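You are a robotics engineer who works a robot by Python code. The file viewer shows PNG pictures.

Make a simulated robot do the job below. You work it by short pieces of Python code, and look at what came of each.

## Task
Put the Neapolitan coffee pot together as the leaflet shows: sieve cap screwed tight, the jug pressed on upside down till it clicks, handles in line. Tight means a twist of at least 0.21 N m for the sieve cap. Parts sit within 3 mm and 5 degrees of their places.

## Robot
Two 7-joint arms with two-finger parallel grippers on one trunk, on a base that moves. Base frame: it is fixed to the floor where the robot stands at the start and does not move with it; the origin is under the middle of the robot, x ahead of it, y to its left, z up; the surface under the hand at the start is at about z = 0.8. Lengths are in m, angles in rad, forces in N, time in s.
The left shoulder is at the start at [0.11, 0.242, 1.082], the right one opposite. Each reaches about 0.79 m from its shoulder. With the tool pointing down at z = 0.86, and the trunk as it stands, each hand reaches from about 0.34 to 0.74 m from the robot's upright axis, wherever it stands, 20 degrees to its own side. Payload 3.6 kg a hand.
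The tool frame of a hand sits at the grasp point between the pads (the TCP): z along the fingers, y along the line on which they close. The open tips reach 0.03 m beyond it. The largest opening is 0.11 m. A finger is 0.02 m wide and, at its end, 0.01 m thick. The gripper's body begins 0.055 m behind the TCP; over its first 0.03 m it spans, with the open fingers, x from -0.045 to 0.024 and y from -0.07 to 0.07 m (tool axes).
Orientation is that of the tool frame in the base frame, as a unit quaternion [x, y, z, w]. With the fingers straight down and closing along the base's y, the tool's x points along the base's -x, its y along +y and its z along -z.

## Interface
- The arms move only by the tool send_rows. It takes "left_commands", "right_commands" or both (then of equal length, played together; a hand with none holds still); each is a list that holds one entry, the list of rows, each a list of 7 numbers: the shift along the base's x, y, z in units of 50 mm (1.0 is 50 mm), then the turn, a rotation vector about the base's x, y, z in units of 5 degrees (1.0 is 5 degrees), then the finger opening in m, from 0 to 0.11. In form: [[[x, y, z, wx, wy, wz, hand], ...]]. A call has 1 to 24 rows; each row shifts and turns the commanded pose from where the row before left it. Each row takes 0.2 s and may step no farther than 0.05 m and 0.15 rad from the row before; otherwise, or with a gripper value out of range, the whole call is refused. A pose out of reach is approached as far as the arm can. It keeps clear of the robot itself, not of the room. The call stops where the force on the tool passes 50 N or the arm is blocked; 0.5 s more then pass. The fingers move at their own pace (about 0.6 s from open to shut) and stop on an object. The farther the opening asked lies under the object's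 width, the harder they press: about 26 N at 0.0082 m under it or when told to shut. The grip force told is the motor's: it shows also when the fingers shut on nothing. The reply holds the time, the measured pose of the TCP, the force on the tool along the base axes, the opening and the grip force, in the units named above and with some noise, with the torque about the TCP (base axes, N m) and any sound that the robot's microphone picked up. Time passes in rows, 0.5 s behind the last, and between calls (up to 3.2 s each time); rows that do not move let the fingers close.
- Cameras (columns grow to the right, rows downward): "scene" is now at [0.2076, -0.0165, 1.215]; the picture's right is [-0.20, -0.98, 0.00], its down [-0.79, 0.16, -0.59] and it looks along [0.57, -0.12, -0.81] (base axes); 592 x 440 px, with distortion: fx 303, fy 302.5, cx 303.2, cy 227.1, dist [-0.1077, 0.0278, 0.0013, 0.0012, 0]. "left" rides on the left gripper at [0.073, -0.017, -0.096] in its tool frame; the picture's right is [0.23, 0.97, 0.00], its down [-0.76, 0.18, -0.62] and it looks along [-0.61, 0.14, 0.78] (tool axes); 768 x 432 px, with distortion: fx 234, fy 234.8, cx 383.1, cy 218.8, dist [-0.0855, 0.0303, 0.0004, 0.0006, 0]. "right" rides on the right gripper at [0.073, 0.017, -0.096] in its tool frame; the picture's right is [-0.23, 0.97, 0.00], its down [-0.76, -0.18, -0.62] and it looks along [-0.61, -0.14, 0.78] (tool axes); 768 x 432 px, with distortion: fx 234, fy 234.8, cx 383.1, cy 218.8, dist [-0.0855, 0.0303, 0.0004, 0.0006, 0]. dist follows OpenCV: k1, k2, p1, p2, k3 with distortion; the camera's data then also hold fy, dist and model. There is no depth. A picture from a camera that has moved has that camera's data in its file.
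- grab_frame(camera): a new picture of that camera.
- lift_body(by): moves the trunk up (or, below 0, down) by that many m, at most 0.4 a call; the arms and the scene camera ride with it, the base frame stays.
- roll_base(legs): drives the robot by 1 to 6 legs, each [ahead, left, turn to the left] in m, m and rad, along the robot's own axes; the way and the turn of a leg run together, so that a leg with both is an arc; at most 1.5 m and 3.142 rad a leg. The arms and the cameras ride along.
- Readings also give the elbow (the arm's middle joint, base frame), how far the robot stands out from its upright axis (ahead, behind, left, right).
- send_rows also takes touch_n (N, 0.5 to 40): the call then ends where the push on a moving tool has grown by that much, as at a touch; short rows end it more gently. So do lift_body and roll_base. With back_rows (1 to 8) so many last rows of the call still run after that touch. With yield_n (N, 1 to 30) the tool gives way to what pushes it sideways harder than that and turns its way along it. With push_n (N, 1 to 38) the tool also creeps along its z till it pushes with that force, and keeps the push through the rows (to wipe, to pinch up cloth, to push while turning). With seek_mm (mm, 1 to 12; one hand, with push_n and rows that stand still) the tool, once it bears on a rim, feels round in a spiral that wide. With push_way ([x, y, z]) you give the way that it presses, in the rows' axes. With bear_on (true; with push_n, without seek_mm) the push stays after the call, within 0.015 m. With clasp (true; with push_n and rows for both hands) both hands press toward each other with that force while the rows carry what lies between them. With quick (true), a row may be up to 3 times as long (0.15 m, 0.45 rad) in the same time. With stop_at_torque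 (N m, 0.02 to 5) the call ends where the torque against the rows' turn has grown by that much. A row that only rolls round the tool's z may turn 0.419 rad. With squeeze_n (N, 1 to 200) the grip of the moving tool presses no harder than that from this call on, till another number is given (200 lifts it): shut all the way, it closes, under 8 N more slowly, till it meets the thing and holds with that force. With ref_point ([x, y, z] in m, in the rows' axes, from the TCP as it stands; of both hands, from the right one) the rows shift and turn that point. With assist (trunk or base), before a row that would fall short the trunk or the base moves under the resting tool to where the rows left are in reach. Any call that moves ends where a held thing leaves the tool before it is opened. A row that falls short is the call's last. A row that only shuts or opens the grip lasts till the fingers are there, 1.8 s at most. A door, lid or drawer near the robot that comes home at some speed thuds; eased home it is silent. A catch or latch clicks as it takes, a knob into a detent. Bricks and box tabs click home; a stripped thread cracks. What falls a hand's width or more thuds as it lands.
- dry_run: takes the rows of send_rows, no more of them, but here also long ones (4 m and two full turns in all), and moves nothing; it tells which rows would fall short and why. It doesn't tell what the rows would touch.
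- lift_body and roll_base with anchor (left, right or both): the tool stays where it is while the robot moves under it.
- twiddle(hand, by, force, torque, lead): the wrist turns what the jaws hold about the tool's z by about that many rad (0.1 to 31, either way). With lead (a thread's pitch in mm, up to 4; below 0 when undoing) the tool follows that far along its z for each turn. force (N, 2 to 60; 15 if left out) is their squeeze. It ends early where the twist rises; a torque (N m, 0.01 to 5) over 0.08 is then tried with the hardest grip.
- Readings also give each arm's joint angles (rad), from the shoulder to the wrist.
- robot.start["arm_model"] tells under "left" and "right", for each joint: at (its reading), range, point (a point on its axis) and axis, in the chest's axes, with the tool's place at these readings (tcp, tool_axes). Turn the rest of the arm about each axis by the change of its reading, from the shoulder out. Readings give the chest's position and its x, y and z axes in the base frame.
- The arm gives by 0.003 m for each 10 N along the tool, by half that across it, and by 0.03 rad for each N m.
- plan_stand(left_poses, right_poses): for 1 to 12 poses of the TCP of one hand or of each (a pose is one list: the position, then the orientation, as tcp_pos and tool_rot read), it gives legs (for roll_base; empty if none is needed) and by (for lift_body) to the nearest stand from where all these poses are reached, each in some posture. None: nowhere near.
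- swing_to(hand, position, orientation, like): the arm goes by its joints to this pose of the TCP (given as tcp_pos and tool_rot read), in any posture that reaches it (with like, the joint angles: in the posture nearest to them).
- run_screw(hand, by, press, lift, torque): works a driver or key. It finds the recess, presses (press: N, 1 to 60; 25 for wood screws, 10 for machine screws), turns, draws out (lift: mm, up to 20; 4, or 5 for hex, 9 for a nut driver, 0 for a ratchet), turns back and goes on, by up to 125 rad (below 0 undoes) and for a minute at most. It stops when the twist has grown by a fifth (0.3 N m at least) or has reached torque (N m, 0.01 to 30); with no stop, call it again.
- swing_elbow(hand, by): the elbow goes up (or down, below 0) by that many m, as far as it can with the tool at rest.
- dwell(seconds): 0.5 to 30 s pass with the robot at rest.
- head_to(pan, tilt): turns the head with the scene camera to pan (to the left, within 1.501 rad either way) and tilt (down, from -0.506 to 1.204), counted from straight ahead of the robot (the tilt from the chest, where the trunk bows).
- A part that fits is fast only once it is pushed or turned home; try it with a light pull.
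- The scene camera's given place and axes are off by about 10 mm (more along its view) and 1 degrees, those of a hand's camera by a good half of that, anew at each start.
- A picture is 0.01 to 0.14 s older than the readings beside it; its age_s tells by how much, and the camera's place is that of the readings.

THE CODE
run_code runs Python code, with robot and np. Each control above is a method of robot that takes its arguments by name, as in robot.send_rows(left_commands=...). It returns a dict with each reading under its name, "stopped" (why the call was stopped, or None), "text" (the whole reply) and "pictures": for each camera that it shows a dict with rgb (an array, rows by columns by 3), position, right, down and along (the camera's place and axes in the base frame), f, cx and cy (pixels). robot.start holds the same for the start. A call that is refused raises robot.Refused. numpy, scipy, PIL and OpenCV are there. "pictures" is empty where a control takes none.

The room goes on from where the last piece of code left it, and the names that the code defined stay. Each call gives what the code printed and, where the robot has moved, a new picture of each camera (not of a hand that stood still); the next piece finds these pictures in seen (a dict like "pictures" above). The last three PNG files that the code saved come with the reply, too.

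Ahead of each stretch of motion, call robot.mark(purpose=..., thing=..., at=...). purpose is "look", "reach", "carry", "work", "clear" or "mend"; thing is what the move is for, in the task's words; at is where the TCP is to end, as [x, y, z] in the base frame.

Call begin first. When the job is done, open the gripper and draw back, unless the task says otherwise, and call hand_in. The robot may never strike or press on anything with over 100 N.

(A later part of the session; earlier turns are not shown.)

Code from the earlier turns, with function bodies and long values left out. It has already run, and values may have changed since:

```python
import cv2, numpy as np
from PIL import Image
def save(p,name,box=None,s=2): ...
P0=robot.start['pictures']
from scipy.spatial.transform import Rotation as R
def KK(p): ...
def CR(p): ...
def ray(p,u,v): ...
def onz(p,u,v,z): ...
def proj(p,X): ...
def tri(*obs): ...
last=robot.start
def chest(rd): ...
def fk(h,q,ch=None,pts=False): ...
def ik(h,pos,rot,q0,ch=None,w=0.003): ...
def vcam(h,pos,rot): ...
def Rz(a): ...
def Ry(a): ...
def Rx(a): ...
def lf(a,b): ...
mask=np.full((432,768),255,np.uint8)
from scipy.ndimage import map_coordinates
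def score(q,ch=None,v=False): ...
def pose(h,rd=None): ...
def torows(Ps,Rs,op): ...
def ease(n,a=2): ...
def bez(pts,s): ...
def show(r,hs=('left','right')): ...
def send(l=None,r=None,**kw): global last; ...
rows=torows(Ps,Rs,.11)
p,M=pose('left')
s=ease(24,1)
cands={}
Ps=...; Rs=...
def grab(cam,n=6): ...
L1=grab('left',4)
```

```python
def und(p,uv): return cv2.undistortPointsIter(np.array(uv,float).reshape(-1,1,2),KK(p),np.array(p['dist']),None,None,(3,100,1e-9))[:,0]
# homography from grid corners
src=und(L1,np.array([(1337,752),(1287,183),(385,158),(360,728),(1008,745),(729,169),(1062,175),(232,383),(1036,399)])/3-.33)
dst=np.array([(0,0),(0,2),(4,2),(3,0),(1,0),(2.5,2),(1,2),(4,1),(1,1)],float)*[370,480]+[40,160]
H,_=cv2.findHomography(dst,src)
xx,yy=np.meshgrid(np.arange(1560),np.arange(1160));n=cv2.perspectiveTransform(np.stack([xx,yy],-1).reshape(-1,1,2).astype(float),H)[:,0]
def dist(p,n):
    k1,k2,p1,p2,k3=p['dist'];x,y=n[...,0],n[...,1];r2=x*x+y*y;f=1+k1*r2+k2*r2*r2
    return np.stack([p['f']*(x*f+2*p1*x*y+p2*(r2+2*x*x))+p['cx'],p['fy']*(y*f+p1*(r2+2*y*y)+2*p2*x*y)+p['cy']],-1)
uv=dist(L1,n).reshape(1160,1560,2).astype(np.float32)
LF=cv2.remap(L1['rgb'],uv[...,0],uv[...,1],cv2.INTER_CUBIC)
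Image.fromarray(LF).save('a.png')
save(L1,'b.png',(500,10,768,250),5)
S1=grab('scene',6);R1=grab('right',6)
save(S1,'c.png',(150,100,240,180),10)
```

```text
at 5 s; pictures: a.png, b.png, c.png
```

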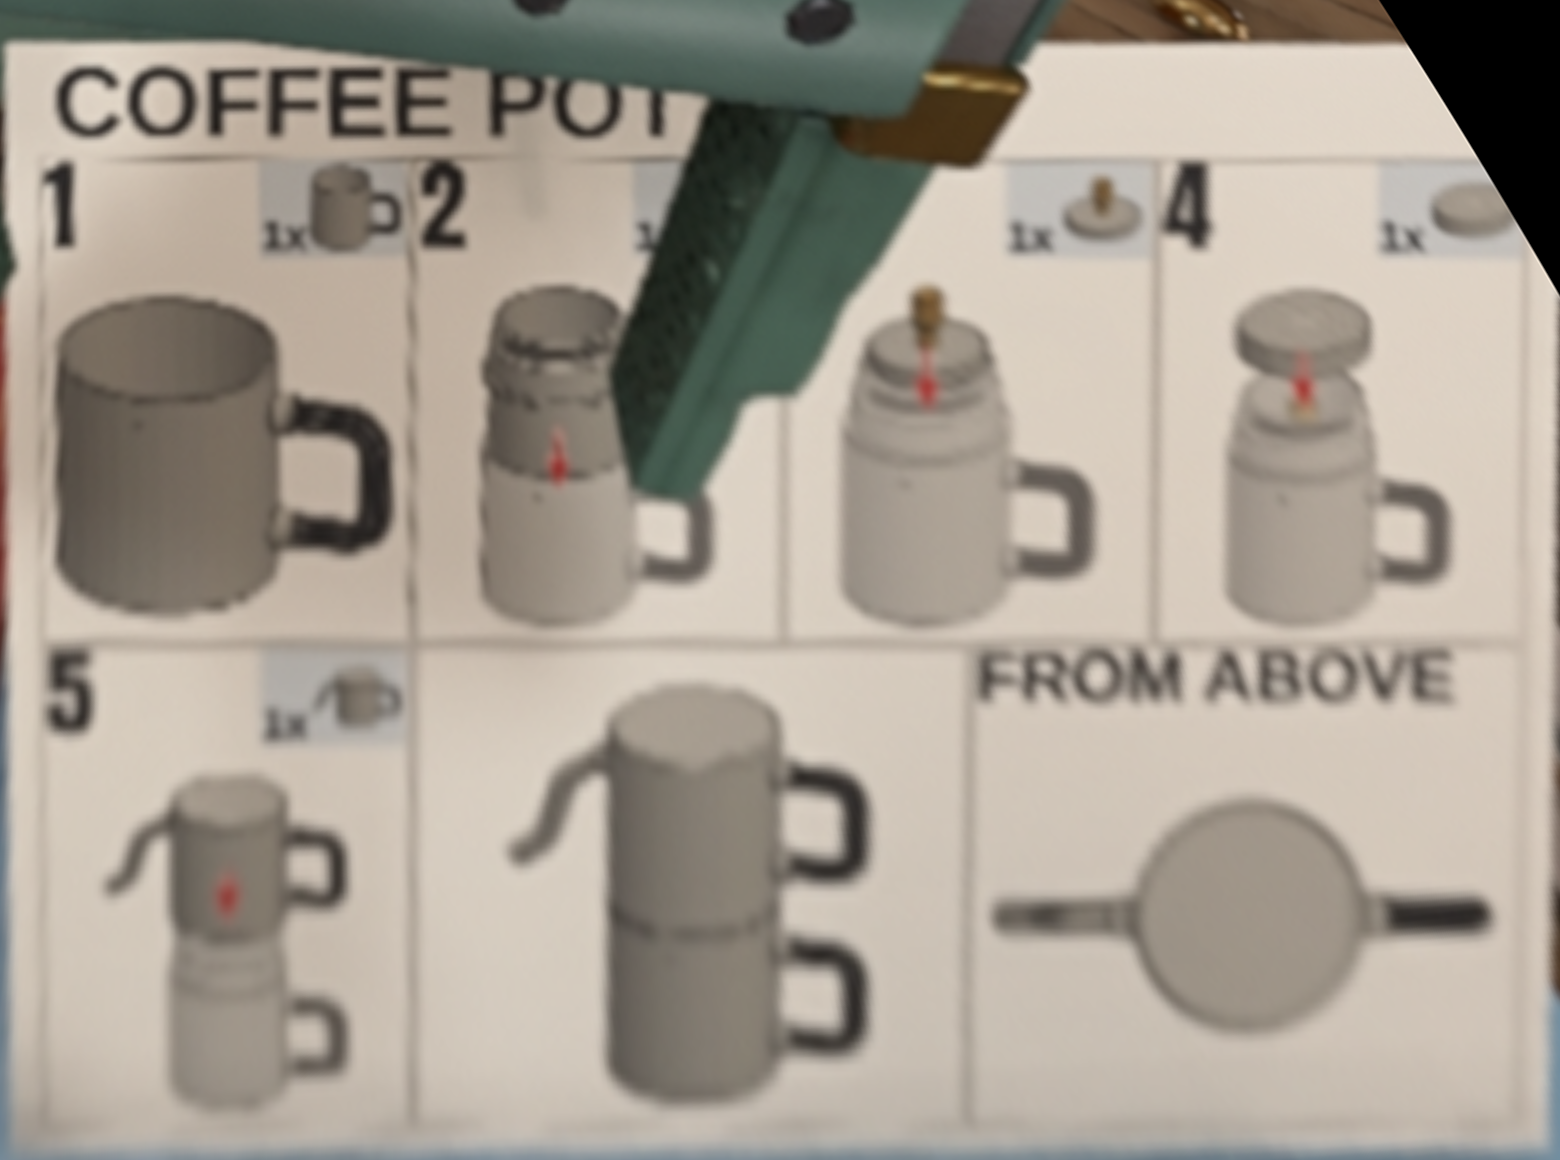

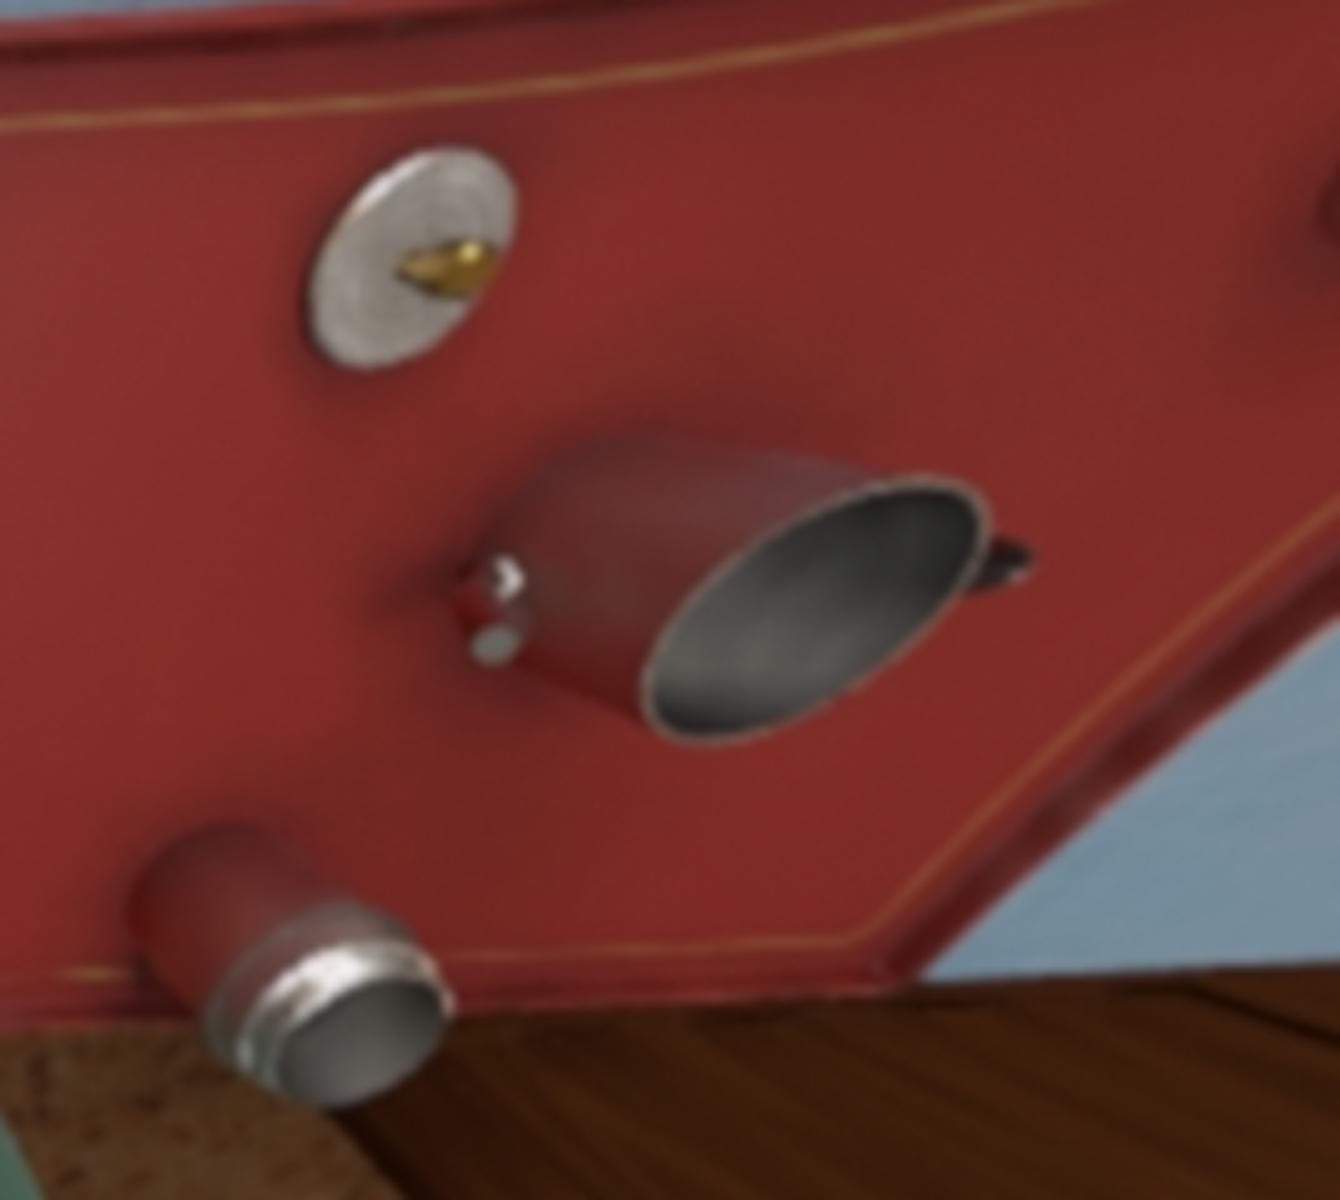

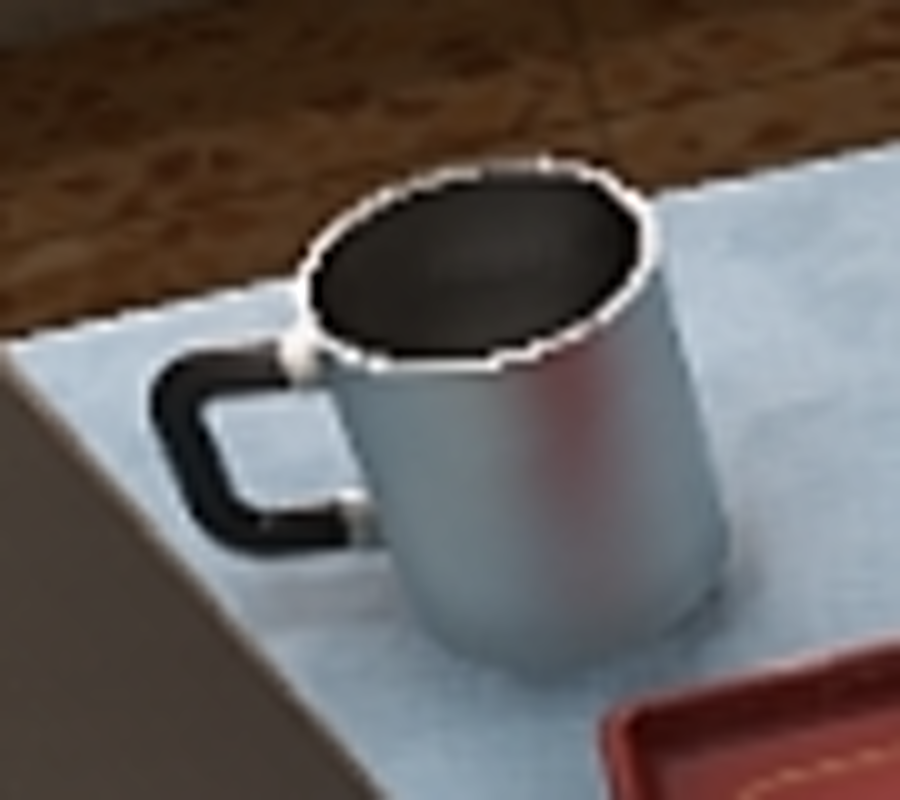

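```python
def crop(p,u,v,h=16,s=12,marks=None):
    im=cv2.copyMakeBorder(p['rgb'],200,200,200,200,cv2.BORDER_CONSTANT)[v-h+200:v+h+200,u-h+200:u+h+200].astype(float)
    im=np.clip(im*min(3,250/np.percentile(im,99.5)),0,255).astype(np.uint8)
    im=cv2.resize(im,None,fx=s,fy=s,interpolation=cv2.INTER_CUBIC)
    st=10 if h<50 else 20
    for k in range(u-h,u+h):
        if k%st==0: x=int((k-u+h+.5)*s);cv2.line(im,(x,0),(x,10),(0,255,0),1);cv2.putText(im,str(k),(x-12,22),0,.4,(0,255,0))
    for k in range(v-h,v+h):
        if k%st==0: y=int((k-v+h+.5)*s);cv2.line(im,(0,y),(10,y),(0,255,0),1);cv2.putText(im,str(k),(12,y+4),0,.4,(0,255,0))
    for a in range(u-h,u+h):
        for b in range(v-h,v+h):
            if a%st==0 and b%st==0: cv2.circle(im,(int((a-u+h+.5)*s),int((b-v+h+.5)*s)),1,(0,255,0),-1)
    if marks is not None:
        for m in marks: cv2.circle(im,(int((m[0]-u+h+.5)*s),int((m[1]-v+h+.5)*s)),2,(0,255,255),-1)
    return im
def sheet(ims,name,nc=4):
    while len(ims)%nc: ims.append(np.zeros_like(ims[0]))
    Image.fromarray(np.vstack([np.hstack(ims[i:i+nc]) for i in range(0,len(ims),nc)])).save(name)
L0=P0['left']
print(S1['position'],S1['along'],R1['position'],R1['along'],L1['position'])
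sheet([crop(S1,258,310),crop(S1,222,179),crop(S1,426,134),crop(S1,511,224),crop(R1,557,86),crop(R1,280,185),crop(L0,322,181),crop(L0,78,164),crop(L1,470,36),crop(L1,672,197),crop(S1,307,166),crop(L0,231,159)],'a.png')
sheet([crop(L1,586,62),crop(R1,470,240),crop(S1,133,117),crop(L0,320,152),crop(L1,457,284),crop(S1,205,286),crop(L0,358,56),crop(R1,595,113),crop(S1,200,194),crop(L1,432,58),crop(S1,457,195),crop(L1,604,334)],'b.png')
sheet([crop(R1,290,215,32,8),crop(R1,495,170,32,8),crop(S1,465,180,32,8),crop(L1,268,182,32,8),crop(L1,472,220,32,8),crop(S1,125,70,32,8)],'c.png',3)
```

```text
[ 0.2081 -0.0164  1.2138] [ 0.5741 -0.1178 -0.8102] [ 0.2676 -0.2144  1.1629] [ 0.6062 -0.1437 -0.7823] [0.6267 0.1644 1.1848]
at 5 s; pictures: a.png, b.png, c.png
```

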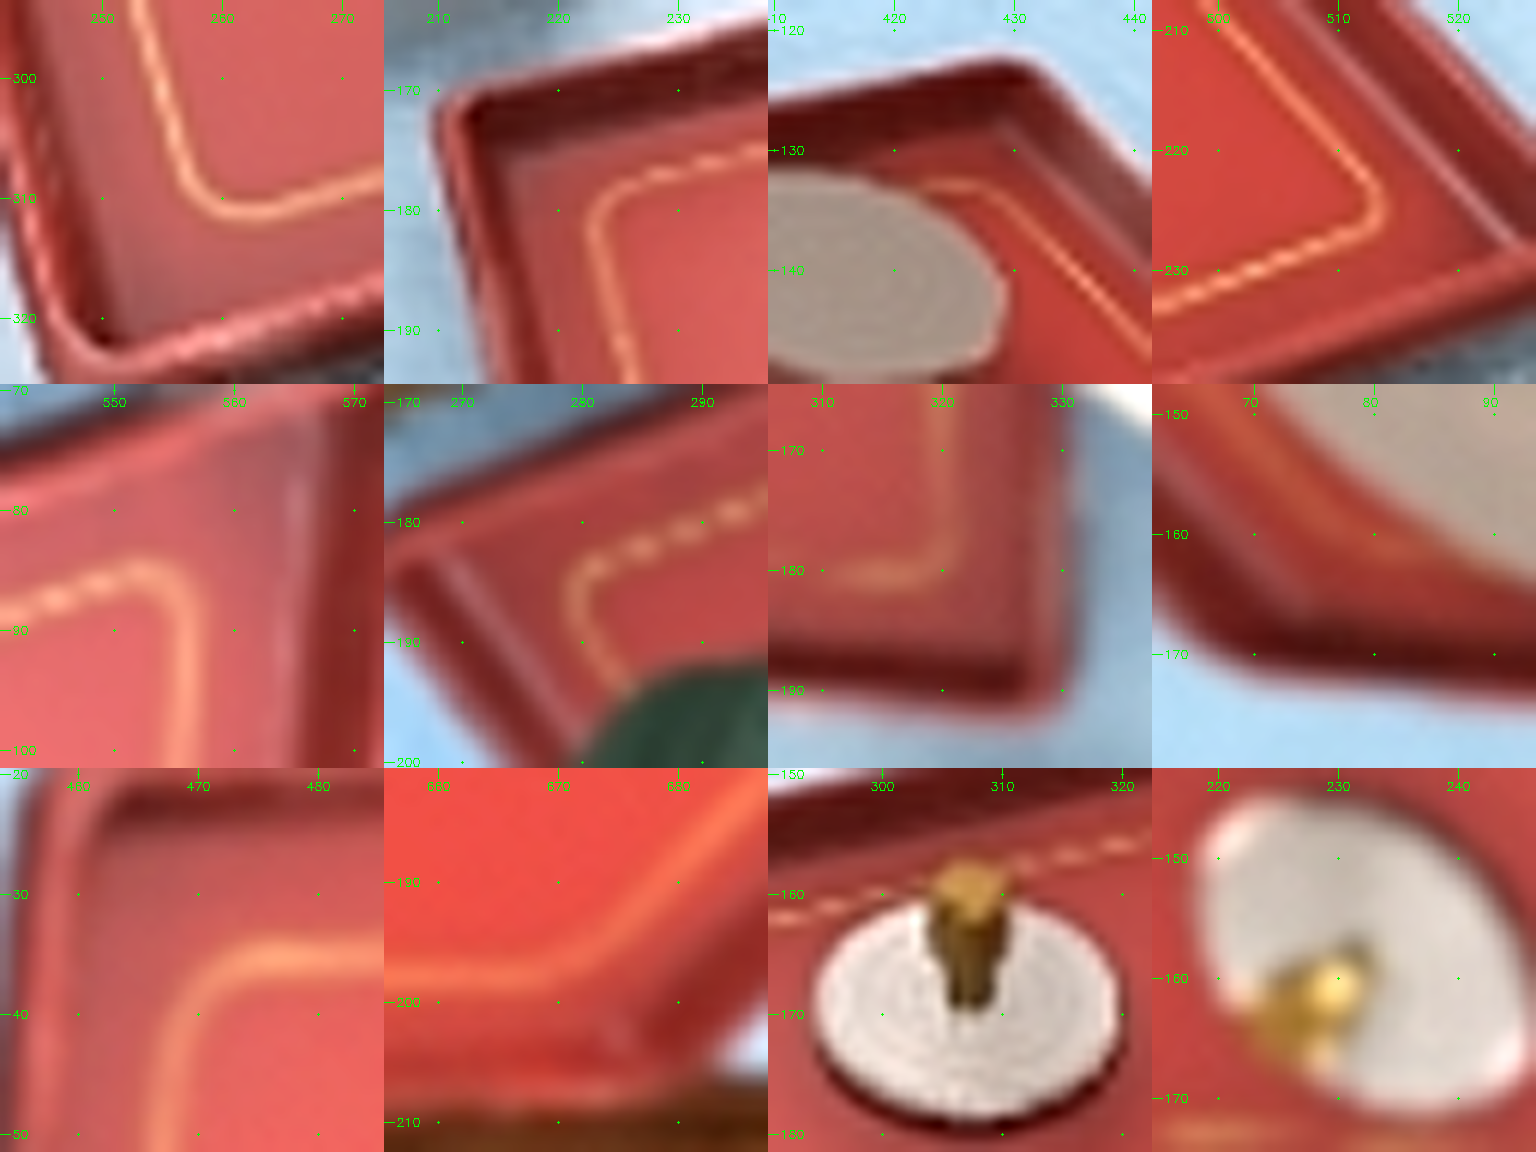

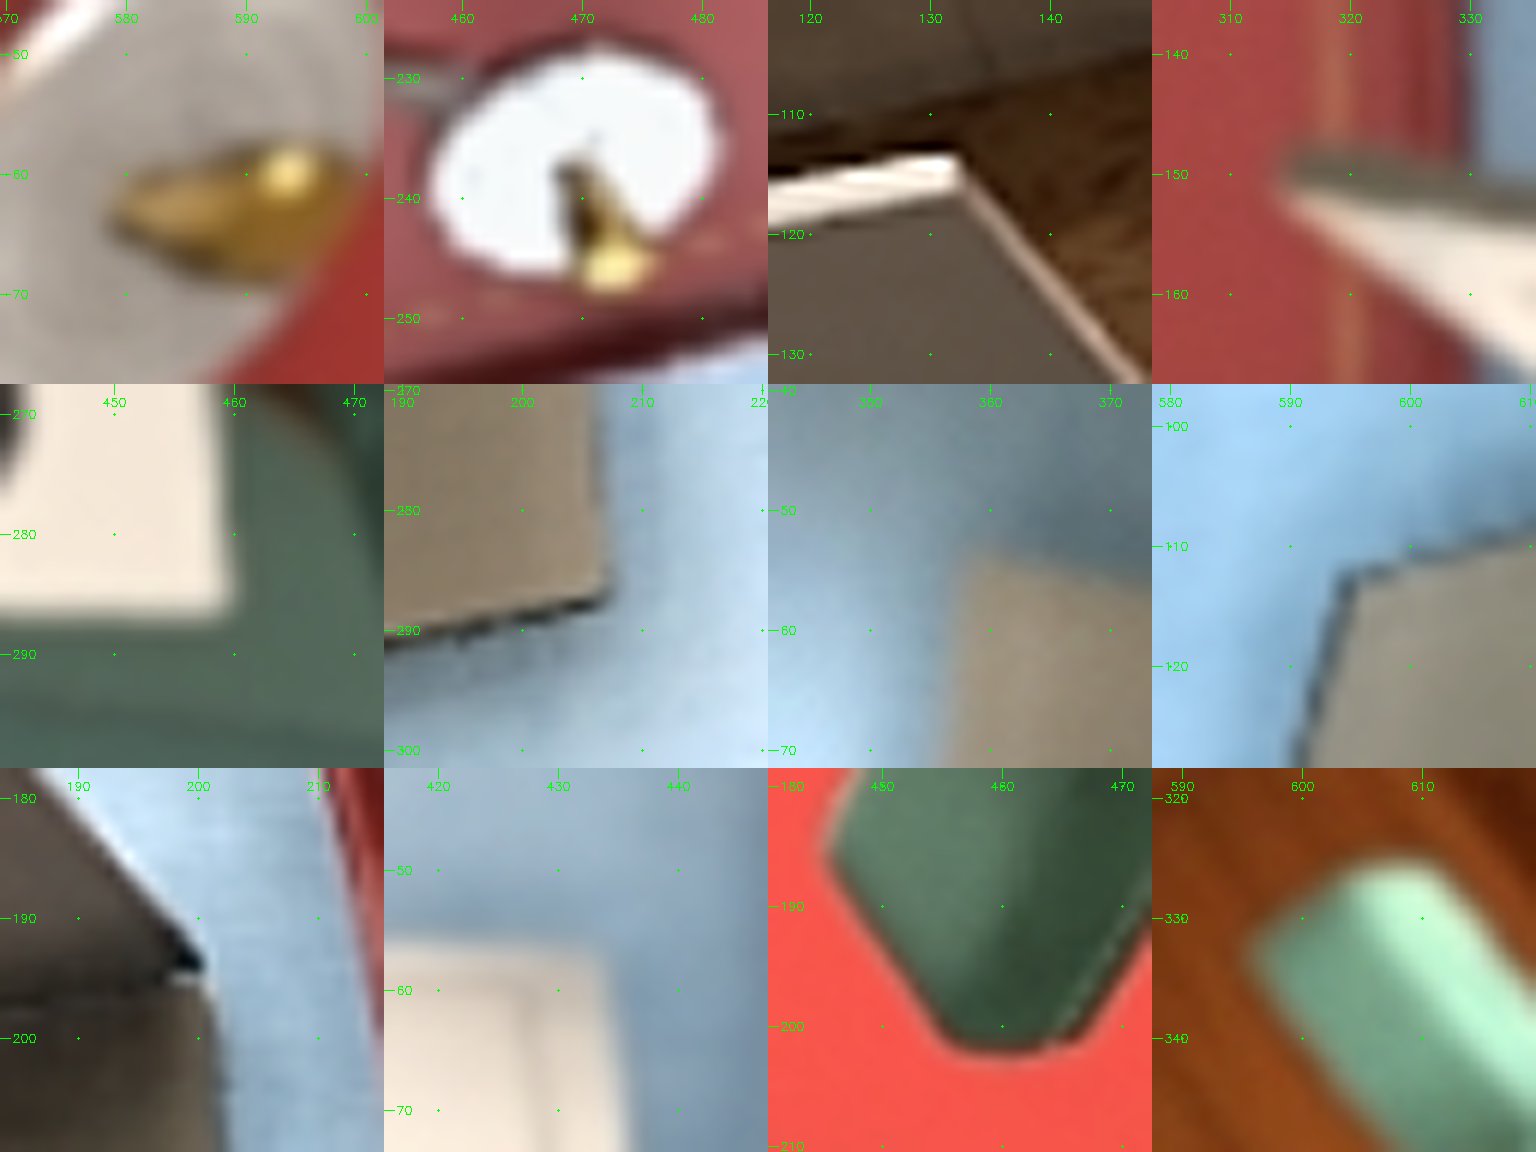

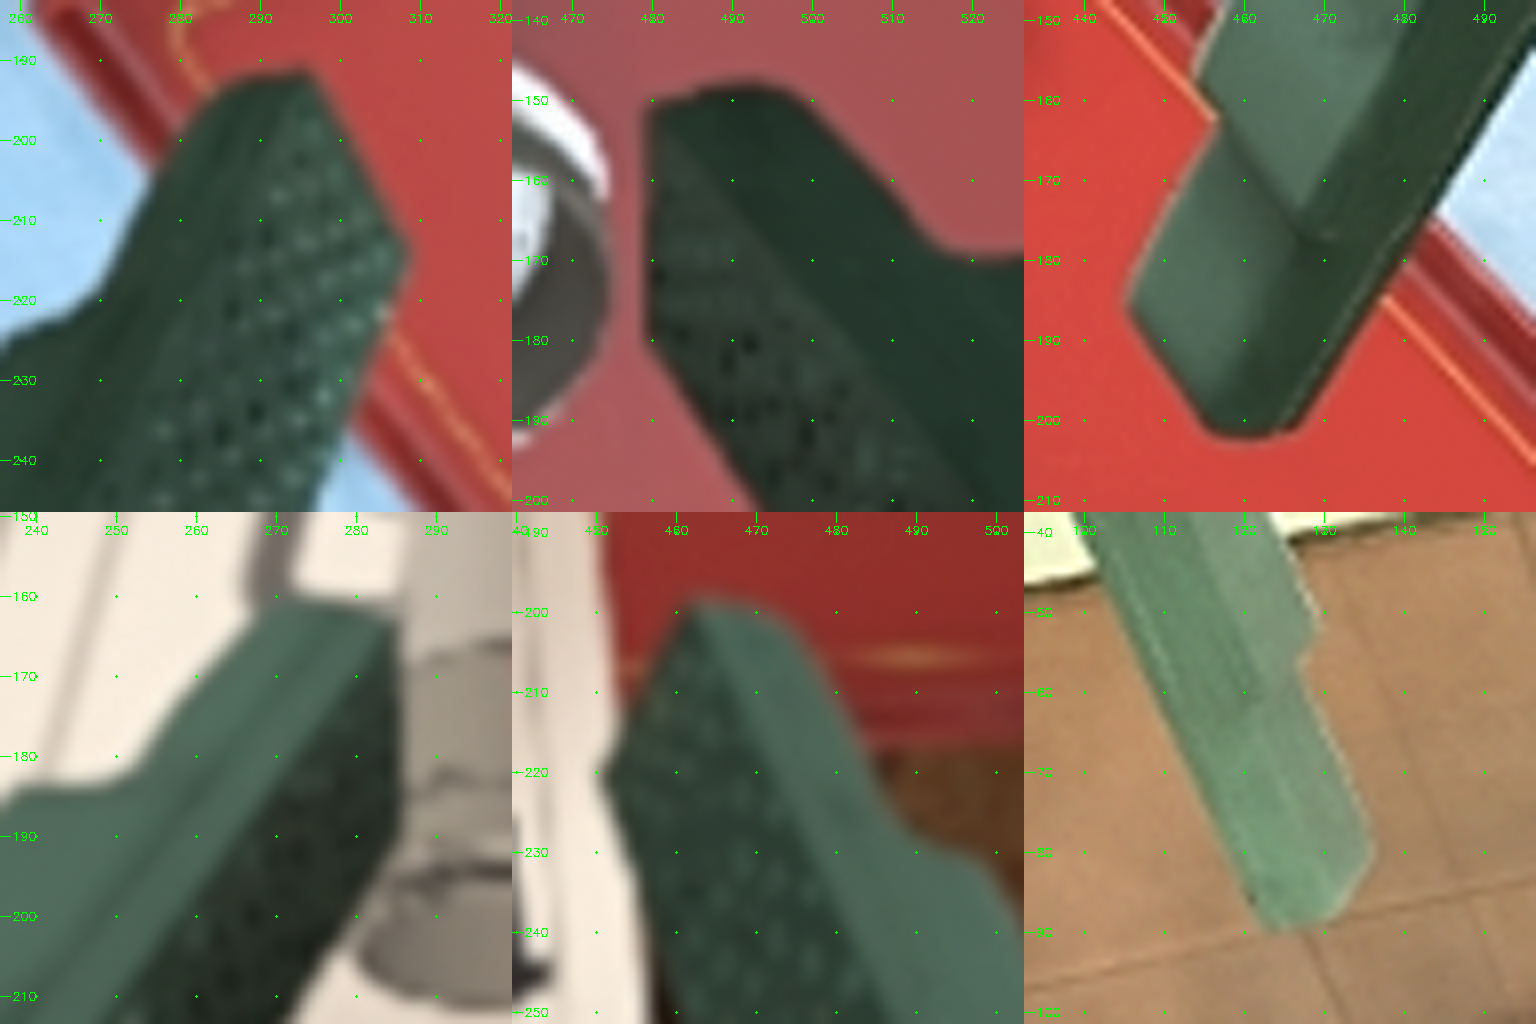

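```python
V={}   # views
PAR={};PRI={}
def addpar(k,v,s): PAR[k]=np.array(v,float);PRI[k]=(np.array(v,float),np.broadcast_to(np.array(s,float),np.shape(v)).copy())
addpar('m_scene',np.zeros(6),[.008,.008,.015,.017,.017,.017])
for h in('left','right'): addpar('m_'+h,np.zeros(6),[.005,.005,.008,.01,.01,.01])
def addview(n,p,cam,rd=None):
    V[n]=dict(p=p,cam=cam,R=CR(p),tool={h:pose(h,rd) for h in('left','right')})
    addpar('v_'+n,np.zeros(6),[.0003]*3+[.001]*3)
def camp(n,P=None):
    P=P or PAR;v=V[n];m=P['m_'+v['cam']]+P['v_'+n]
    return v['p']['position']+v['R']@m[:3],v['R']@cv2.Rodrigues(m[3:].copy())[0]
def pj(n,X,P=None):
    o,M=camp(n,P);c=(np.atleast_2d(X)-o)@M;return dist(V[n]['p'],c[:,:2]/c[:,2:])
def cc(n):
    o,M=camp(n);d=dict(V[n]['p']);d.update(position=o,right=M[:,0],down=M[:,1],along=M[:,2]);return d
OBS={}  # key -> (view, fn(P)->Nx3, uv, normals or None, sigma)
def addpt(key,n,fn,uv,s=.5): OBS[(key,n)]=(n,fn,np.atleast_2d(np.array(uv,float)),None,s)
def resid(o,P):
    n,fn,uv,nr,s=o;e=pj(n,fn(P),P)-uv
    return (e.ravel() if nr is None else (e*nr).sum(1))/s
class Trk(dict):
    def __getitem__(s,k): s.used.add(k);return dict.__getitem__(s,k)
COV={}
def solve(it=6,verbose=False,fixed=()):
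    keys=[k for k in PAR if k not in fixed];off=dict(zip(keys,np.cumsum([0]+[len(PAR[k]) for k in keys])));N=sum(len(PAR[k]) for k in keys)
    for _ in range(it):
        Hh=np.zeros((N,N));g=np.zeros(N)
        for k in keys:
            i=off[k]+np.arange(len(PAR[k]));Hh[i,i]+=1/PRI[k][1]**2;g[i]+=(PAR[k]-PRI[k][0])/PRI[k][1]**2
        for o in OBS.values():
            T=Trk(PAR);T.used=set();r=resid(o,T);J=[];I=[]
            for k in T.used:
                if k not in off: continue
                for j in range(len(PAR[k])):
                    PAR[k][j]+=1e-6;J.append((resid(o,PAR)-r)/1e-6);PAR[k][j]-=1e-6;I.append(off[k]+j)
            if not I: continue
            J=np.array(J).T;w=1/np.sqrt(1+(r*o[4]/.7)**2)
            if o[3] is not None:w=w*w
            Hh[np.ix_(I,I)]+=J.T@(J*w[:,None]);g[I]+=J.T@(w*r)
        d=-np.linalg.solve(Hh,g)
        for k in keys: PAR[k]+=d[off[k]:off[k]+len(PAR[k])]
    sdv=np.sqrt(np.diag(np.linalg.inv(Hh)))
    for k in keys: COV[k]=sdv[off[k]:off[k]+len(PAR[k])]
    if verbose: print({k:round(float(np.sqrt(np.mean(resid(o,PAR)**2))*o[4]),2) for k,o in OBS.items() if verbose is True or k[1] in verbose})
def pp(*ks):
    for k in ks: print(k,PAR[k],'+-',COV.get(k))
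addview('S1',S1,'scene');addview('R1',R1,'right');addview('L1',L1,'left');addview('L0',L0,'left',robot.start)
PRI['v_L0']=(np.zeros(6),np.array([.001]*3+[.003]*3))
addpar('tray',[.54,-.2,.803,.13,.135,.225,.008],[.1,.1,.05,.2,.05,.05,.005])
def trayp(P,a,b):
    t=P['tray'];c,s=np.cos(t[3]),np.sin(t[3]);a=np.atleast_1d(a);b=np.atleast_1d(b);return np.c_[t[0]+c*a-s*b,t[1]+s*a+c*b,t[2]+0*a+0*b]
def corner(sa,sb): return lambda P:trayp(P,sa*(P['tray'][4]-.293*P['tray'][6]),sb*(P['tray'][5]-.293*P['tray'][6]))
for sa,sb,n,uv in [(-1,1,'S1',(258.5,310.3)),(1,1,'S1',(223.7,178.6)),(1,-1,'S1',(426.5,133)),(-1,-1,'S1',(513,225)),(-1,1,'R1',(555,86)),(-1,-1,'R1',(279.6,185.5)),(1,1,'L0',(319.3,179.5)),(1,1,'L1',(470.7,37)),(-1,-1,'L1',(671.5,196.7))]:
    addpt(('c',sa,sb),n,corner(sa,sb),uv)
def free(k,obs,s=.6):
    addpar(k,tri(*[(cc(n),*uv) for n,uv in obs.items()])[0],.1)
    for n,uv in obs.items(): addpt(k,n,lambda P,k=k:P[k],uv,s)
free('knobtop',{'S1':(307.3,159.7),'L0':(226.5,163.8),'L1':(593.3,63.8),'R1':(472.7,245.7)})
free('lftop',{'S1':(132.2,113.2),'L0':(313.5,151),'L1':(460,286.7)},1)
free('lfbase',{'S1':(207,287),'L0':(358,53.3),'R1':(595,112.7)})
free('lfbot',{'S1':(200.8,193.8),'L1':(434,57)},1)
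addpar('fing',[.01,.055,.03],[.0005,.0003,.001])
def tips(n,h):
    p,M=V[n]['tool'][h];return lambda P:p+(np.array([[-1,-1,1],[1,-1,1],[-1,1,1],[1,1,1]])*P['fing'])@M.T
addpt('tips','R1',tips('R1','right'),[(295.7,190.7),(309,214.5),(479,150),(479,180)])
addpt('tips','L1',tips('L1','left'),[(285,162.5),(286,189.5),(461.5,198),(450,220.5)])
solve(10,True);pp('m_scene','m_left','m_right','tray','fing','knobtop','lftop','lfbase','lfbot')
```

```text
{(('c', -1, 1), 'S1'): 0.28, (('c', 1, 1), 'S1'): 0.09, (('c', 1, -1), 'S1'): 0.28, (('c', -1, -1), 'S1'): 0.25, (('c', -1, 1), 'R1'): 0.07, (('c', -1, -1), 'R1'): 0.06, (('c', 1, 1), 'L0'): 0.3, (('c', 1, 1), 'L1'): 0.05, (('c', -1, -1), 'L1'): 0.05, ('knobtop', 'S1'): 0.26, ('knobtop', 'L0'): 0.31, ('knobtop', 'L1'): 0.1, ('knobtop', 'R1'): 0.35, ('lftop', 'S1'): 0.47, ('lftop', 'L0'): 0.55, ('lftop', 'L1'): 0.5, ('lfbase', 'S1'): 0.04, ('lfbase', 'L0'): 0.23, ('lfbase', 'R1'): 0.19, ('lfbot', 'S1'): 0.25, ('lfbot', 'L1'): 0.18, ('tips', 'R1'): 11.07, ('tips', 'L1'): 10.22}
m_scene [0.0035 0.002  0.0035 0.0115 0.0045 0.004 ] +- [0.003  0.0023 0.002  0.0043 0.0051 0.0042]
m_left [ 0.0057 -0.0053 -0.0027  0.0035  0.0029  0.0036] +- [0.0007 0.0011 0.0013 0.0034 0.0034 0.0039]
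m_right [ 0.0009  0.0012  0.0018 -0.0013 -0.0042  0.0048] +- [0.001  0.0013 0.0014 0.0058 0.0053 0.0047]
tray [ 0.5391 -0.2012  0.8034  0.1266  0.1403  0.2306  0.008 ] +- [0.0016 0.0019 0.0025 0.0047 0.0016 0.002  0.005 ]
fing [0.0008 0.0551 0.0299] +- [0.0004 0.0003 0.001 ]
knobtop [ 0.6328 -0.1174  0.8329] +- [0.0016 0.0015 0.0025]
lftop [0.47   0.0815 1.0639] +- [0.0011 0.0008 0.0016]
lfbase [0.4277 0.0807 0.7964] +- [0.001  0.0012 0.0032]
lfbot [0.6203 0.0869 0.7999] +- [0.0015 0.0014 0.0037]
at 5 s; pictures: none, as the robot has not moved
```

```python
def tips(n,h,op=None):
    p,M=V[n]['tool'][h];d=0 if op is None else op/2-.055
    return lambda P:p+(np.array([[1,-1,1],[-1,-1,1],[1,1,1],[-1,1,1]])*(P['fing']+[0,d,0]))@M.T
addpt('tips','R1',tips('R1','right'),[(295.7,190.7),(309,214.5),(479,150),(479,180)])
addpt('tips','L1',tips('L1','left'),[(285,162.5),(286,189.5),(461.5,198),(450,220.5)])
PAR['fing'][:]=[.01,.055,.03]
solve(10,True);pp('m_scene','m_left','m_right','tray','fing','knobtop','lftop','lfbase','lfbot')
def snap(key,n,curve,ts,mode,ch=1,rng=3,thr=6,s=1.0):
    # curve(P,ts)->Nx3 ; mode: ridge / valley / up / down / abs along the image normal (outward for circles)
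    ts=np.array(ts,float);im=V[n]['p']['rgb'].astype(float);im=im[...,ch] if isinstance(ch,int) else im@np.array(ch)
    u=pj(n,curve(PAR,ts));t=pj(n,curve(PAR,ts+1e-3))-u;t/=np.linalg.norm(t,axis=1)[:,None];nr=np.c_[-t[:,1],t[:,0]]
    d=np.arange(-rng,rng+.01,.1)
    def sm(o):
        v=0
        for k in(-1,0,1):
            q=u[:,None]+nr[:,None]*(d+o)[None,:,None]+k*.7*t[:,None];v=v+map_coordinates(im,[q[...,1],q[...,0]],order=3,mode='nearest')/3
        return v
    if mode in('ridge','valley'): f=(sm(0)-.5*(sm(1.5)+sm(-1.5)))*(1 if mode=='ridge' else -1)
    else:
        f=sm(.7)-sm(-.7);f={'up':f,'down':-f,'abs':abs(f)}[mode]
    j=f.argmax(1);ok=(f.max(1)>thr)&(j>0)&(j<len(d)-1)&(u[:,0]>3)&(u[:,1]>3)&(u[:,0]<im.shape[1]-4)&(u[:,1]<im.shape[0]-4)
    mk=V[n].get('mask')
    if mk is not None: ok&=map_coordinates(mk,[u[:,1],u[:,0]],order=0,mode='nearest')>0
    tt=ts[ok]
    if ok.sum()==0: OBS.pop((key,n),None);return 0
    OBS[(key,n)]=(n,lambda P:curve(P,tt),(u+nr*d[j][:,None])[ok],nr[ok],s);return int(ok.sum())
def circ(k,rk,ri=0,dz=None):
    def f(P,t):
        c=P[k];r=P[rk][ri];z=c[2]+(0 if dz is None else P[rk][dz]);return np.c_[c[0]+r*np.cos(t),c[1]+r*np.sin(t),z+0*t]
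    return f
def T3(**o): return tri(*[(cc(n),*uv) for n,uv in o.items()])
for k,o in dict(boil=dict(S1=(198,126),L0=(327,237)),jug=dict(S1=(377.5,158.5),L0=(118,115),R1=(420,245.5),L1=(663,131)),tube=dict(S1=(374,218),R1=(452,175.5),L1=(572,218)),cap=dict(S1=(414,141),L0=(91,150),R1=(362,268.5)),disc=dict(S1=(307,169.5),L0=(232,158),R1=(469.5,237),L1=(582,61))).items():
    X,e=T3(**o);print(k,X,e);addpar(k,X,.05)
addpar('rb',[.033,.032,.034],.01);addpar('rj',[.033,.032,.034],.01);addpar('rt',[.027,.028,.034,-.02,.031,-.01],.01);addpar('rc',[.031,-.01],.01);addpar('rd',[.025],.01)
TT=np.linspace(0,2*np.pi,40,endpoint=False)
def ov(n,curves,h=32,obs=()):
    U=np.vstack([pj(n,c(PAR,TT)) for c in curves]);c=U.mean(0).astype(int)
    if obs: U=np.vstack([OBS[(k,n)][2] for k in obs if (k,n) in OBS])
    return cv2.resize(crop(V[n]['p'],c[0],c[1],h,max(2,384//(2*h)),U),(384,384))
mR=np.full((432,768),255,np.uint8);cv2.fillPoly(mR,[np.array([(120,432),(160,365),(205,290),(250,228),(283,190),(298,187),(312,214),(285,287),(520,243),(476,182),(476,147),(497,144),(600,228),(640,262),(668,310),(768,400),(768,432)])],0)
V['R1']['mask']=mR;V['L0']['mask']=V['L1']['mask']=cv2.erode(mask,np.ones((7,7)))
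CU=dict(boil=circ('boil','rb'),jug=circ('jug','rj'),tube=circ('tube','rt'),cap=circ('cap','rc'),disc=circ('disc','rd'))
VW=dict(boil=['S1','L0'],jug=['S1','L0','R1','L1'],tube=['S1','R1','L1'],cap=['S1','L0','R1'],disc=['S1','L0','R1','L1'])
sides=[lambda P,t:trayp(P,-P['tray'][4],t*P['tray'][5]),lambda P,t:trayp(P,P['tray'][4],t*P['tray'][5]),lambda P,t:trayp(P,t*P['tray'][4],-P['tray'][5]),lambda P,t:trayp(P,t*P['tray'][4],P['tray'][5])]
def snaptray(n,rng=2):
    im=V[n]['p']['rgb'].astype(float);red=((im[...,0]>1.25*im[...,1])&(im[...,0]>1.3*im[...,2])&(im[...,0]>50)).astype(np.uint8);red=cv2.erode(red,np.ones((7,7)))
    for i,c in enumerate(sides):
        ts=np.linspace(-.93,.93,30);X=c(PAR,ts);o,M=camp(n);u=pj(n,X);ok=(map_coordinates(red,[u[:,1],u[:,0]],order=0)>0)&((X-o)@M[:,2]>.03)
        if ok.any(): snap(('s',i),n,c,ts[ok],'ridge',[0,1,-.5],rng,3)
for it in range(3):
    for n in V: snaptray(n)
    for k in ('boil','jug','cap','disc'):
        for n in VW[k]: snap(k,n,CU[k],TT,'ridge' if k in('boil','jug') else 'down',1,3-it*.7)
    solve(3)
solve(1,True);pp('m_scene','m_left','m_right','tray','fing','knobtop','boil','rb','jug','rj','cap','rc','disc','rd')
sheet([ov(n,[CU[k]],42 if k=='jug' else 32) for k in VW for n in VW[k]],'a.png')
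```

```text
{(('c', -1, 1), 'S1'): 0.27, (('c', 1, 1), 'S1'): 0.18, (('c', 1, -1), 'S1'): 0.41, (('c', -1, -1), 'S1'): 0.32, (('c', -1, 1), 'R1'): 0.05, (('c', -1, -1), 'R1'): 0.12, (('c', 1, 1), 'L0'): 0.34, (('c', 1, 1), 'L1'): 0.06, (('c', -1, -1), 'L1'): 0.12, ('knobtop', 'S1'): 0.25, ('knobtop', 'L0'): 0.48, ('knobtop', 'L1'): 0.16, ('knobtop', 'R1'): 0.57, ('lftop', 'S1'): 0.71, ('lftop', 'L0'): 0.33, ('lftop', 'L1'): 0.55, ('lfbase', 'S1'): 0.14, ('lfbase', 'L0'): 0.3, ('lfbase', 'R1'): 0.14, ('lfbot', 'S1'): 0.18, ('lfbot', 'L1'): 0.13, ('tips', 'R1'): 0.17, ('tips', 'L1'): 0.24}
m_scene [0.0012 0.0008 0.0047 0.009  0.0057 0.0052] +- [0.0026 0.0023 0.0019 0.0043 0.0047 0.0029]
m_left [ 0.0048 -0.0042 -0.0006  0.0066  0.0035  0.0039] +- [0.0005 0.0009 0.0012 0.0033 0.0023 0.0023]
m_right [0.0007 0.0023 0.0032 0.0028 0.0001 0.0078] +- [0.0009 0.001  0.0011 0.0048 0.005  0.0027]
tray [ 0.5383 -0.1989  0.8038  0.125   0.1394  0.2298  0.008 ] +- [0.001  0.0016 0.0022 0.0029 0.0016 0.0019 0.005 ]
fing [0.0096 0.0552 0.0299] +- [0.0001 0.0003 0.001 ]
knobtop [ 0.6317 -0.1157  0.8331] +- [0.0011 0.0014 0.0023]
lftop [0.4703 0.0827 1.064 ] +- [0.001  0.0007 0.0015]
lfbase [0.4278 0.0816 0.7982] +- [0.001  0.0011 0.0028]
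lfbot [0.6192 0.0878 0.8008] +- [0.0014 0.0013 0.0035]
boil [0.7274 0.0763 0.8721] [0.0011, 0.0011]
jug [ 0.5636 -0.2207  0.8768] [0.0006, 0.0028, 0.0021, 0.0034]
tube [ 0.4296 -0.1613  0.897 ] [0.0009, 0.0012, 0.0008]
cap [ 0.6668 -0.357   0.8155] [0.0021, 0.001, 0.0012]
disc [ 0.6325 -0.1165  0.8089] [0.0006, 0.0009, 0.0006, 0.0011]
{(('c', -1, 1), 'S1'): 0.71, (('c', 1, 1), 'S1'): 0.61, (('c', 1, -1), 'S1'): 0.4, (('c', -1, -1), 'S1'): 0.02, (('c', -1, 1), 'R1'): 0.28, (('c', -1, -1), 'R1'): 0.14, (('c', 1, 1), 'L0'): 0.39, (('c', 1, 1), 'L1'): 0.33, (('c', -1, -1), 'L1'): 0.13, ('knobtop', 'S1'): 0.23, ('knobtop', 'L0'): 0.39, ('knobtop', 'L1'): 0.08, ('knobtop', 'R1'): 0.44, ('lftop', 'S1'): 0.82, ('lftop', 'L0'): 0.45, ('lftop', 'L1'): 0.67, ('lfbase', 'S1'): 0.19, ('lfbase', 'L0'): 0.05, ('lfbase', 'R1'): 0.14, ('lfbot', 'S1'): 0.13, ('lfbot', 'L1'): 0.09, ('tips', 'R1'): 0.19, ('tips', 'L1'): 0.3, (('s', 0), 'S1'): 0.2, (('s', 1), 'S1'): 0.15, (('s', 2), 'S1'): 0.21, (('s', 3), 'S1'): 0.11, (('s', 0), 'R1'): 0.12, (('s', 1), 'R1'): 0.22, (('s', 2), 'R1'): 0.25, (('s', 3), 'R1'): 0.18, (('s', 0), 'L1'): 0.34, (('s', 1), 'L1'): 0.22, (('s', 2), 'L1'): 0.15, (('s', 3), 'L1'): 0.23, (('s', 1), 'L0'): 0.35, (('s', 2), 'L0'): 0.3, (('s', 3), 'L0'): 0.25, ('boil', 'S1'): 0.17, ('boil', 'L0'): 0.28, ('jug', 'S1'): 0.19, ('jug', 'L0'): 0.25, ('jug', 'R1'): 0.21, ('jug', 'L1'): 0.16, ('cap', 'S1'): 0.19, ('cap', 'L0'): 0.31, ('cap', 'R1'): 0.25, ('disc', 'S1'): 0.3, ('disc', 'L0'): 0.44, ('disc', 'R1'): 0.26, ('disc', 'L1'): 0.56}
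m_scene [0.0008 0.0021 0.0054 0.0121 0.0058 0.0072] +- [0.0014 0.0015 0.0013 0.0026 0.0028 0.0021]
m_left [ 0.005  -0.004  -0.001   0.0072  0.0029  0.0038] +- [0.0004 0.0008 0.0011 0.0024 0.0017 0.0018]
m_right [0.0007 0.0024 0.0031 0.003  0.0003 0.0077] +- [0.0006 0.0008 0.0011 0.0026 0.0031 0.002 ]
tray [ 0.5383 -0.1992  0.8032  0.1254  0.1394  0.23    0.008 ] +- [0.0007 0.001  0.0016 0.002  0.0003 0.0007 0.0008]
fing [0.0096 0.0553 0.0299] +- [0.0001 0.0003 0.001 ]
knobtop [ 0.6318 -0.1159  0.8333] +- [0.0009 0.001  0.0018]
boil [0.7311 0.0771 0.8723] +- [0.0023 0.0007 0.0024]
rb [0.0334 0.032  0.034 ] +- [0.0003 0.01   0.01  ]
jug [ 0.5632 -0.2195  0.8787] +- [0.0007 0.0008 0.0013]
rj [0.0331 0.032  0.034 ] +- [0.0001 0.01   0.01  ]
cap [ 0.6686 -0.3578  0.8156] +- [0.0015 0.0016 0.0018]
rc [ 0.0307 -0.01  ] +- [0.0003 0.01  ]
disc [ 0.6322 -0.1165  0.81  ] +- [0.0008 0.0008 0.0016]
rd [0.0249] +- [0.0002]
at 5 s; pictures: a.png
```

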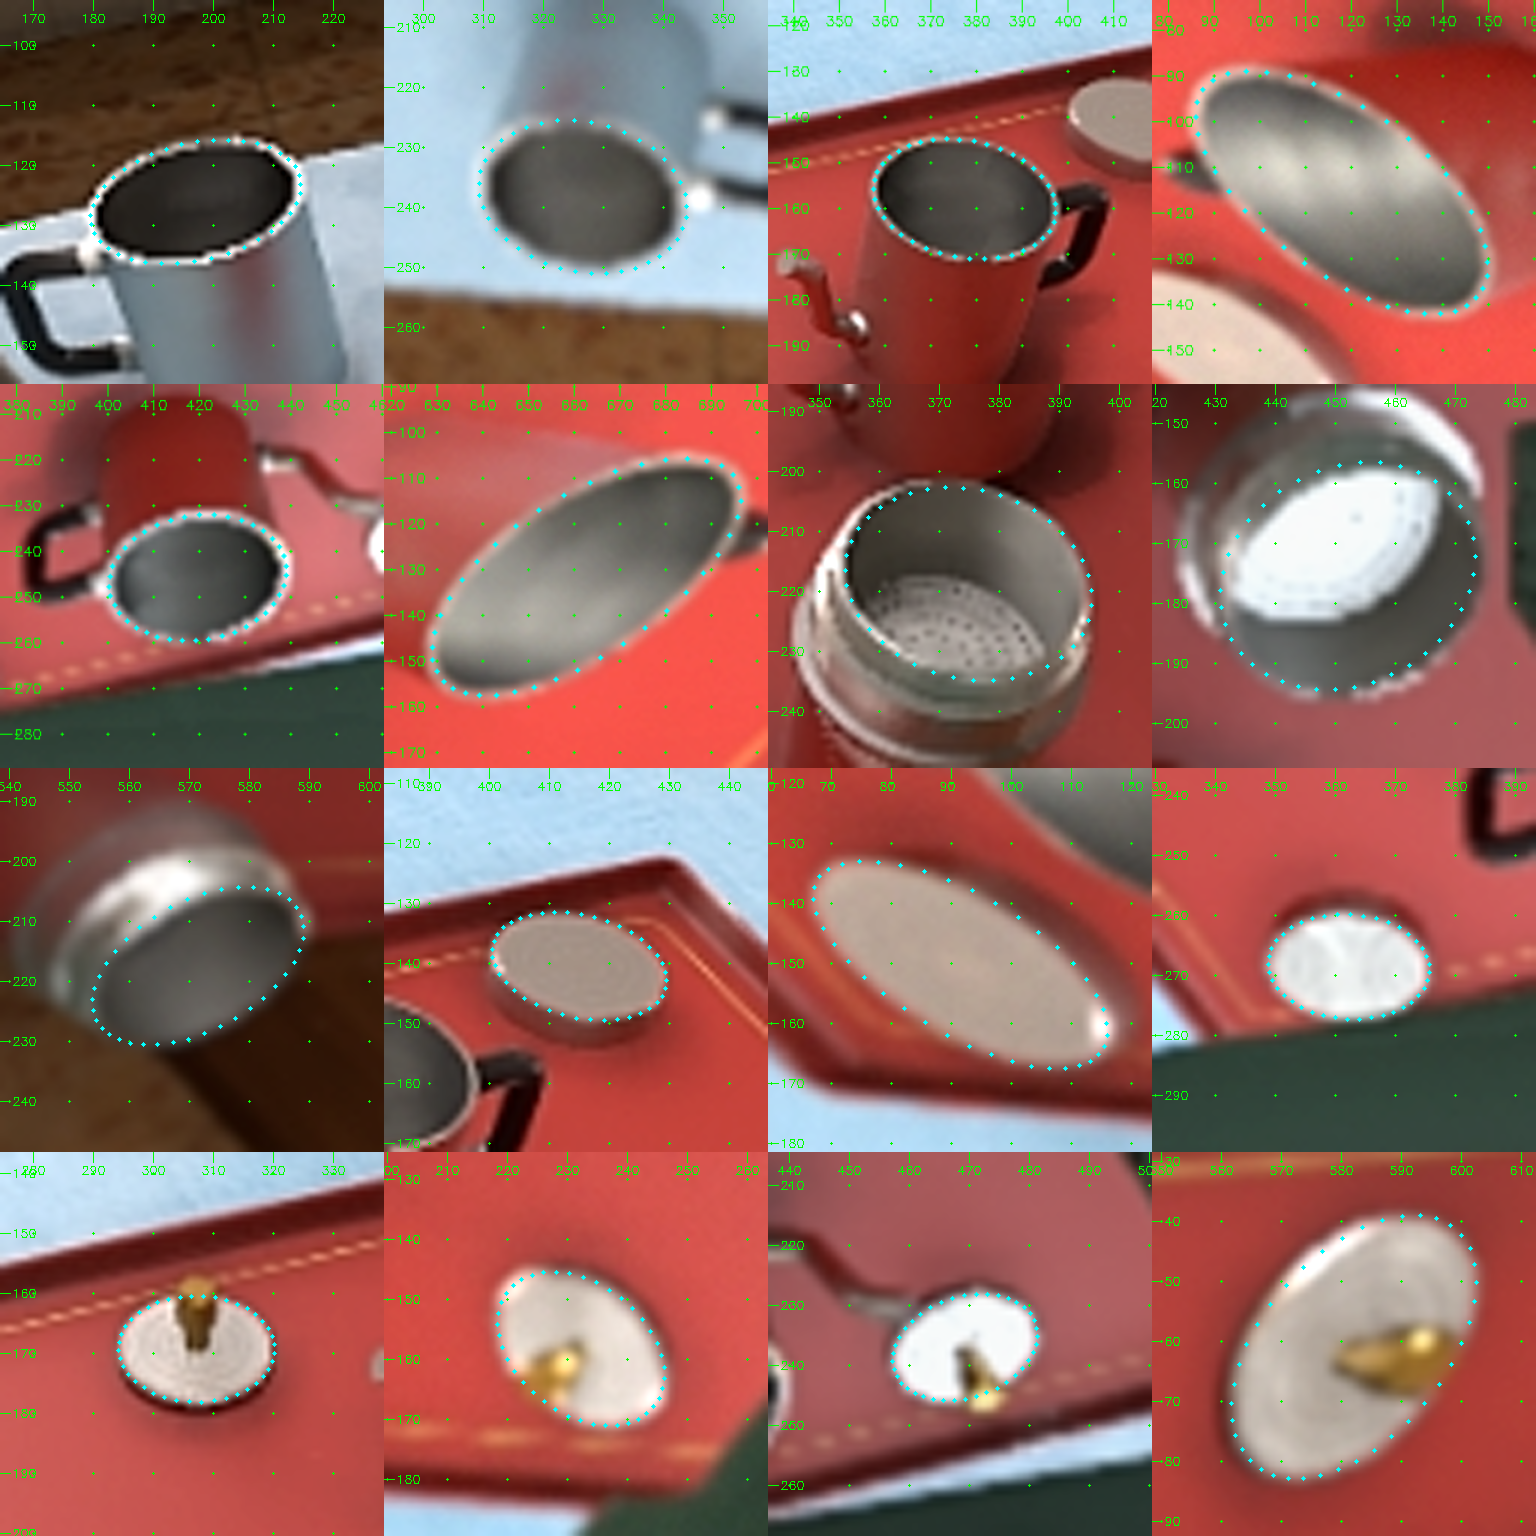

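```python
for it in range(2):
    for n in ('S1','R1'): snap('tube',n,CU['tube'],TT,'ridge',1,1.5)
    solve(2)
pp('tube','rt')
def ring(c,r,z,t=TT): return np.c_[c[0]+r*np.cos(t),c[1]+r*np.sin(t),z+0*t]
c=PAR['tube'];t2=np.radians(np.arange(60,250,12))
U=np.vstack([pj('S1',ring(c,r,z,t2)) for r,z in[(.031,.8032),(.034,.874),(.0315,.886)]]+[pj('S1',ring(c,.026,.864,t2+np.pi))])
Image.fromarray(np.hstack([crop(S1,371,236,40,10),crop(S1,371,236,40,10,U)])).save('a.png')
sheet([crop(S1,374,172,42,9),crop(R1,422,230,42,9),crop(S1,194,140,42,9),crop(L0,335,228,42,9)],'b.png',2)
print('spout tip',T3(S1=(339,172.5),L0=(178.5,119),L1=(598.5,139)))
print('jug handle',T3(S1=(406,157.5),R1=(384.5,249)),T3(S1=(402,173),R1=(384.5,236)))
print('boiler handle',T3(S1=(167,138),L0=(361,238)),T3(S1=(174,152.5),L0=(361,227.5)))
```

```text
tube [ 0.4309 -0.1599  0.8979] +- [0.0009 0.0006 0.0017]
rt [ 0.0271  0.028   0.034  -0.02    0.031  -0.01  ] +- [0.0003 0.01   0.01   0.01   0.01   0.01  ]
spout tip (array([ 0.5498, -0.1492,  0.8712]), [0.0006, 0.001, 0.0006])
jug handle (array([ 0.5784, -0.2847,  0.8554]), [0.0004, 0.0004]) (array([ 0.5743, -0.2838,  0.8229]), [0.0007, 0.0007])
boiler handle (array([0.7327, 0.142 , 0.8533]), [0.0015, 0.0015]) (array([0.7389, 0.141 , 0.8127]), [0.0006, 0.0006])
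at 5 s; pictures: a.png, b.png
```

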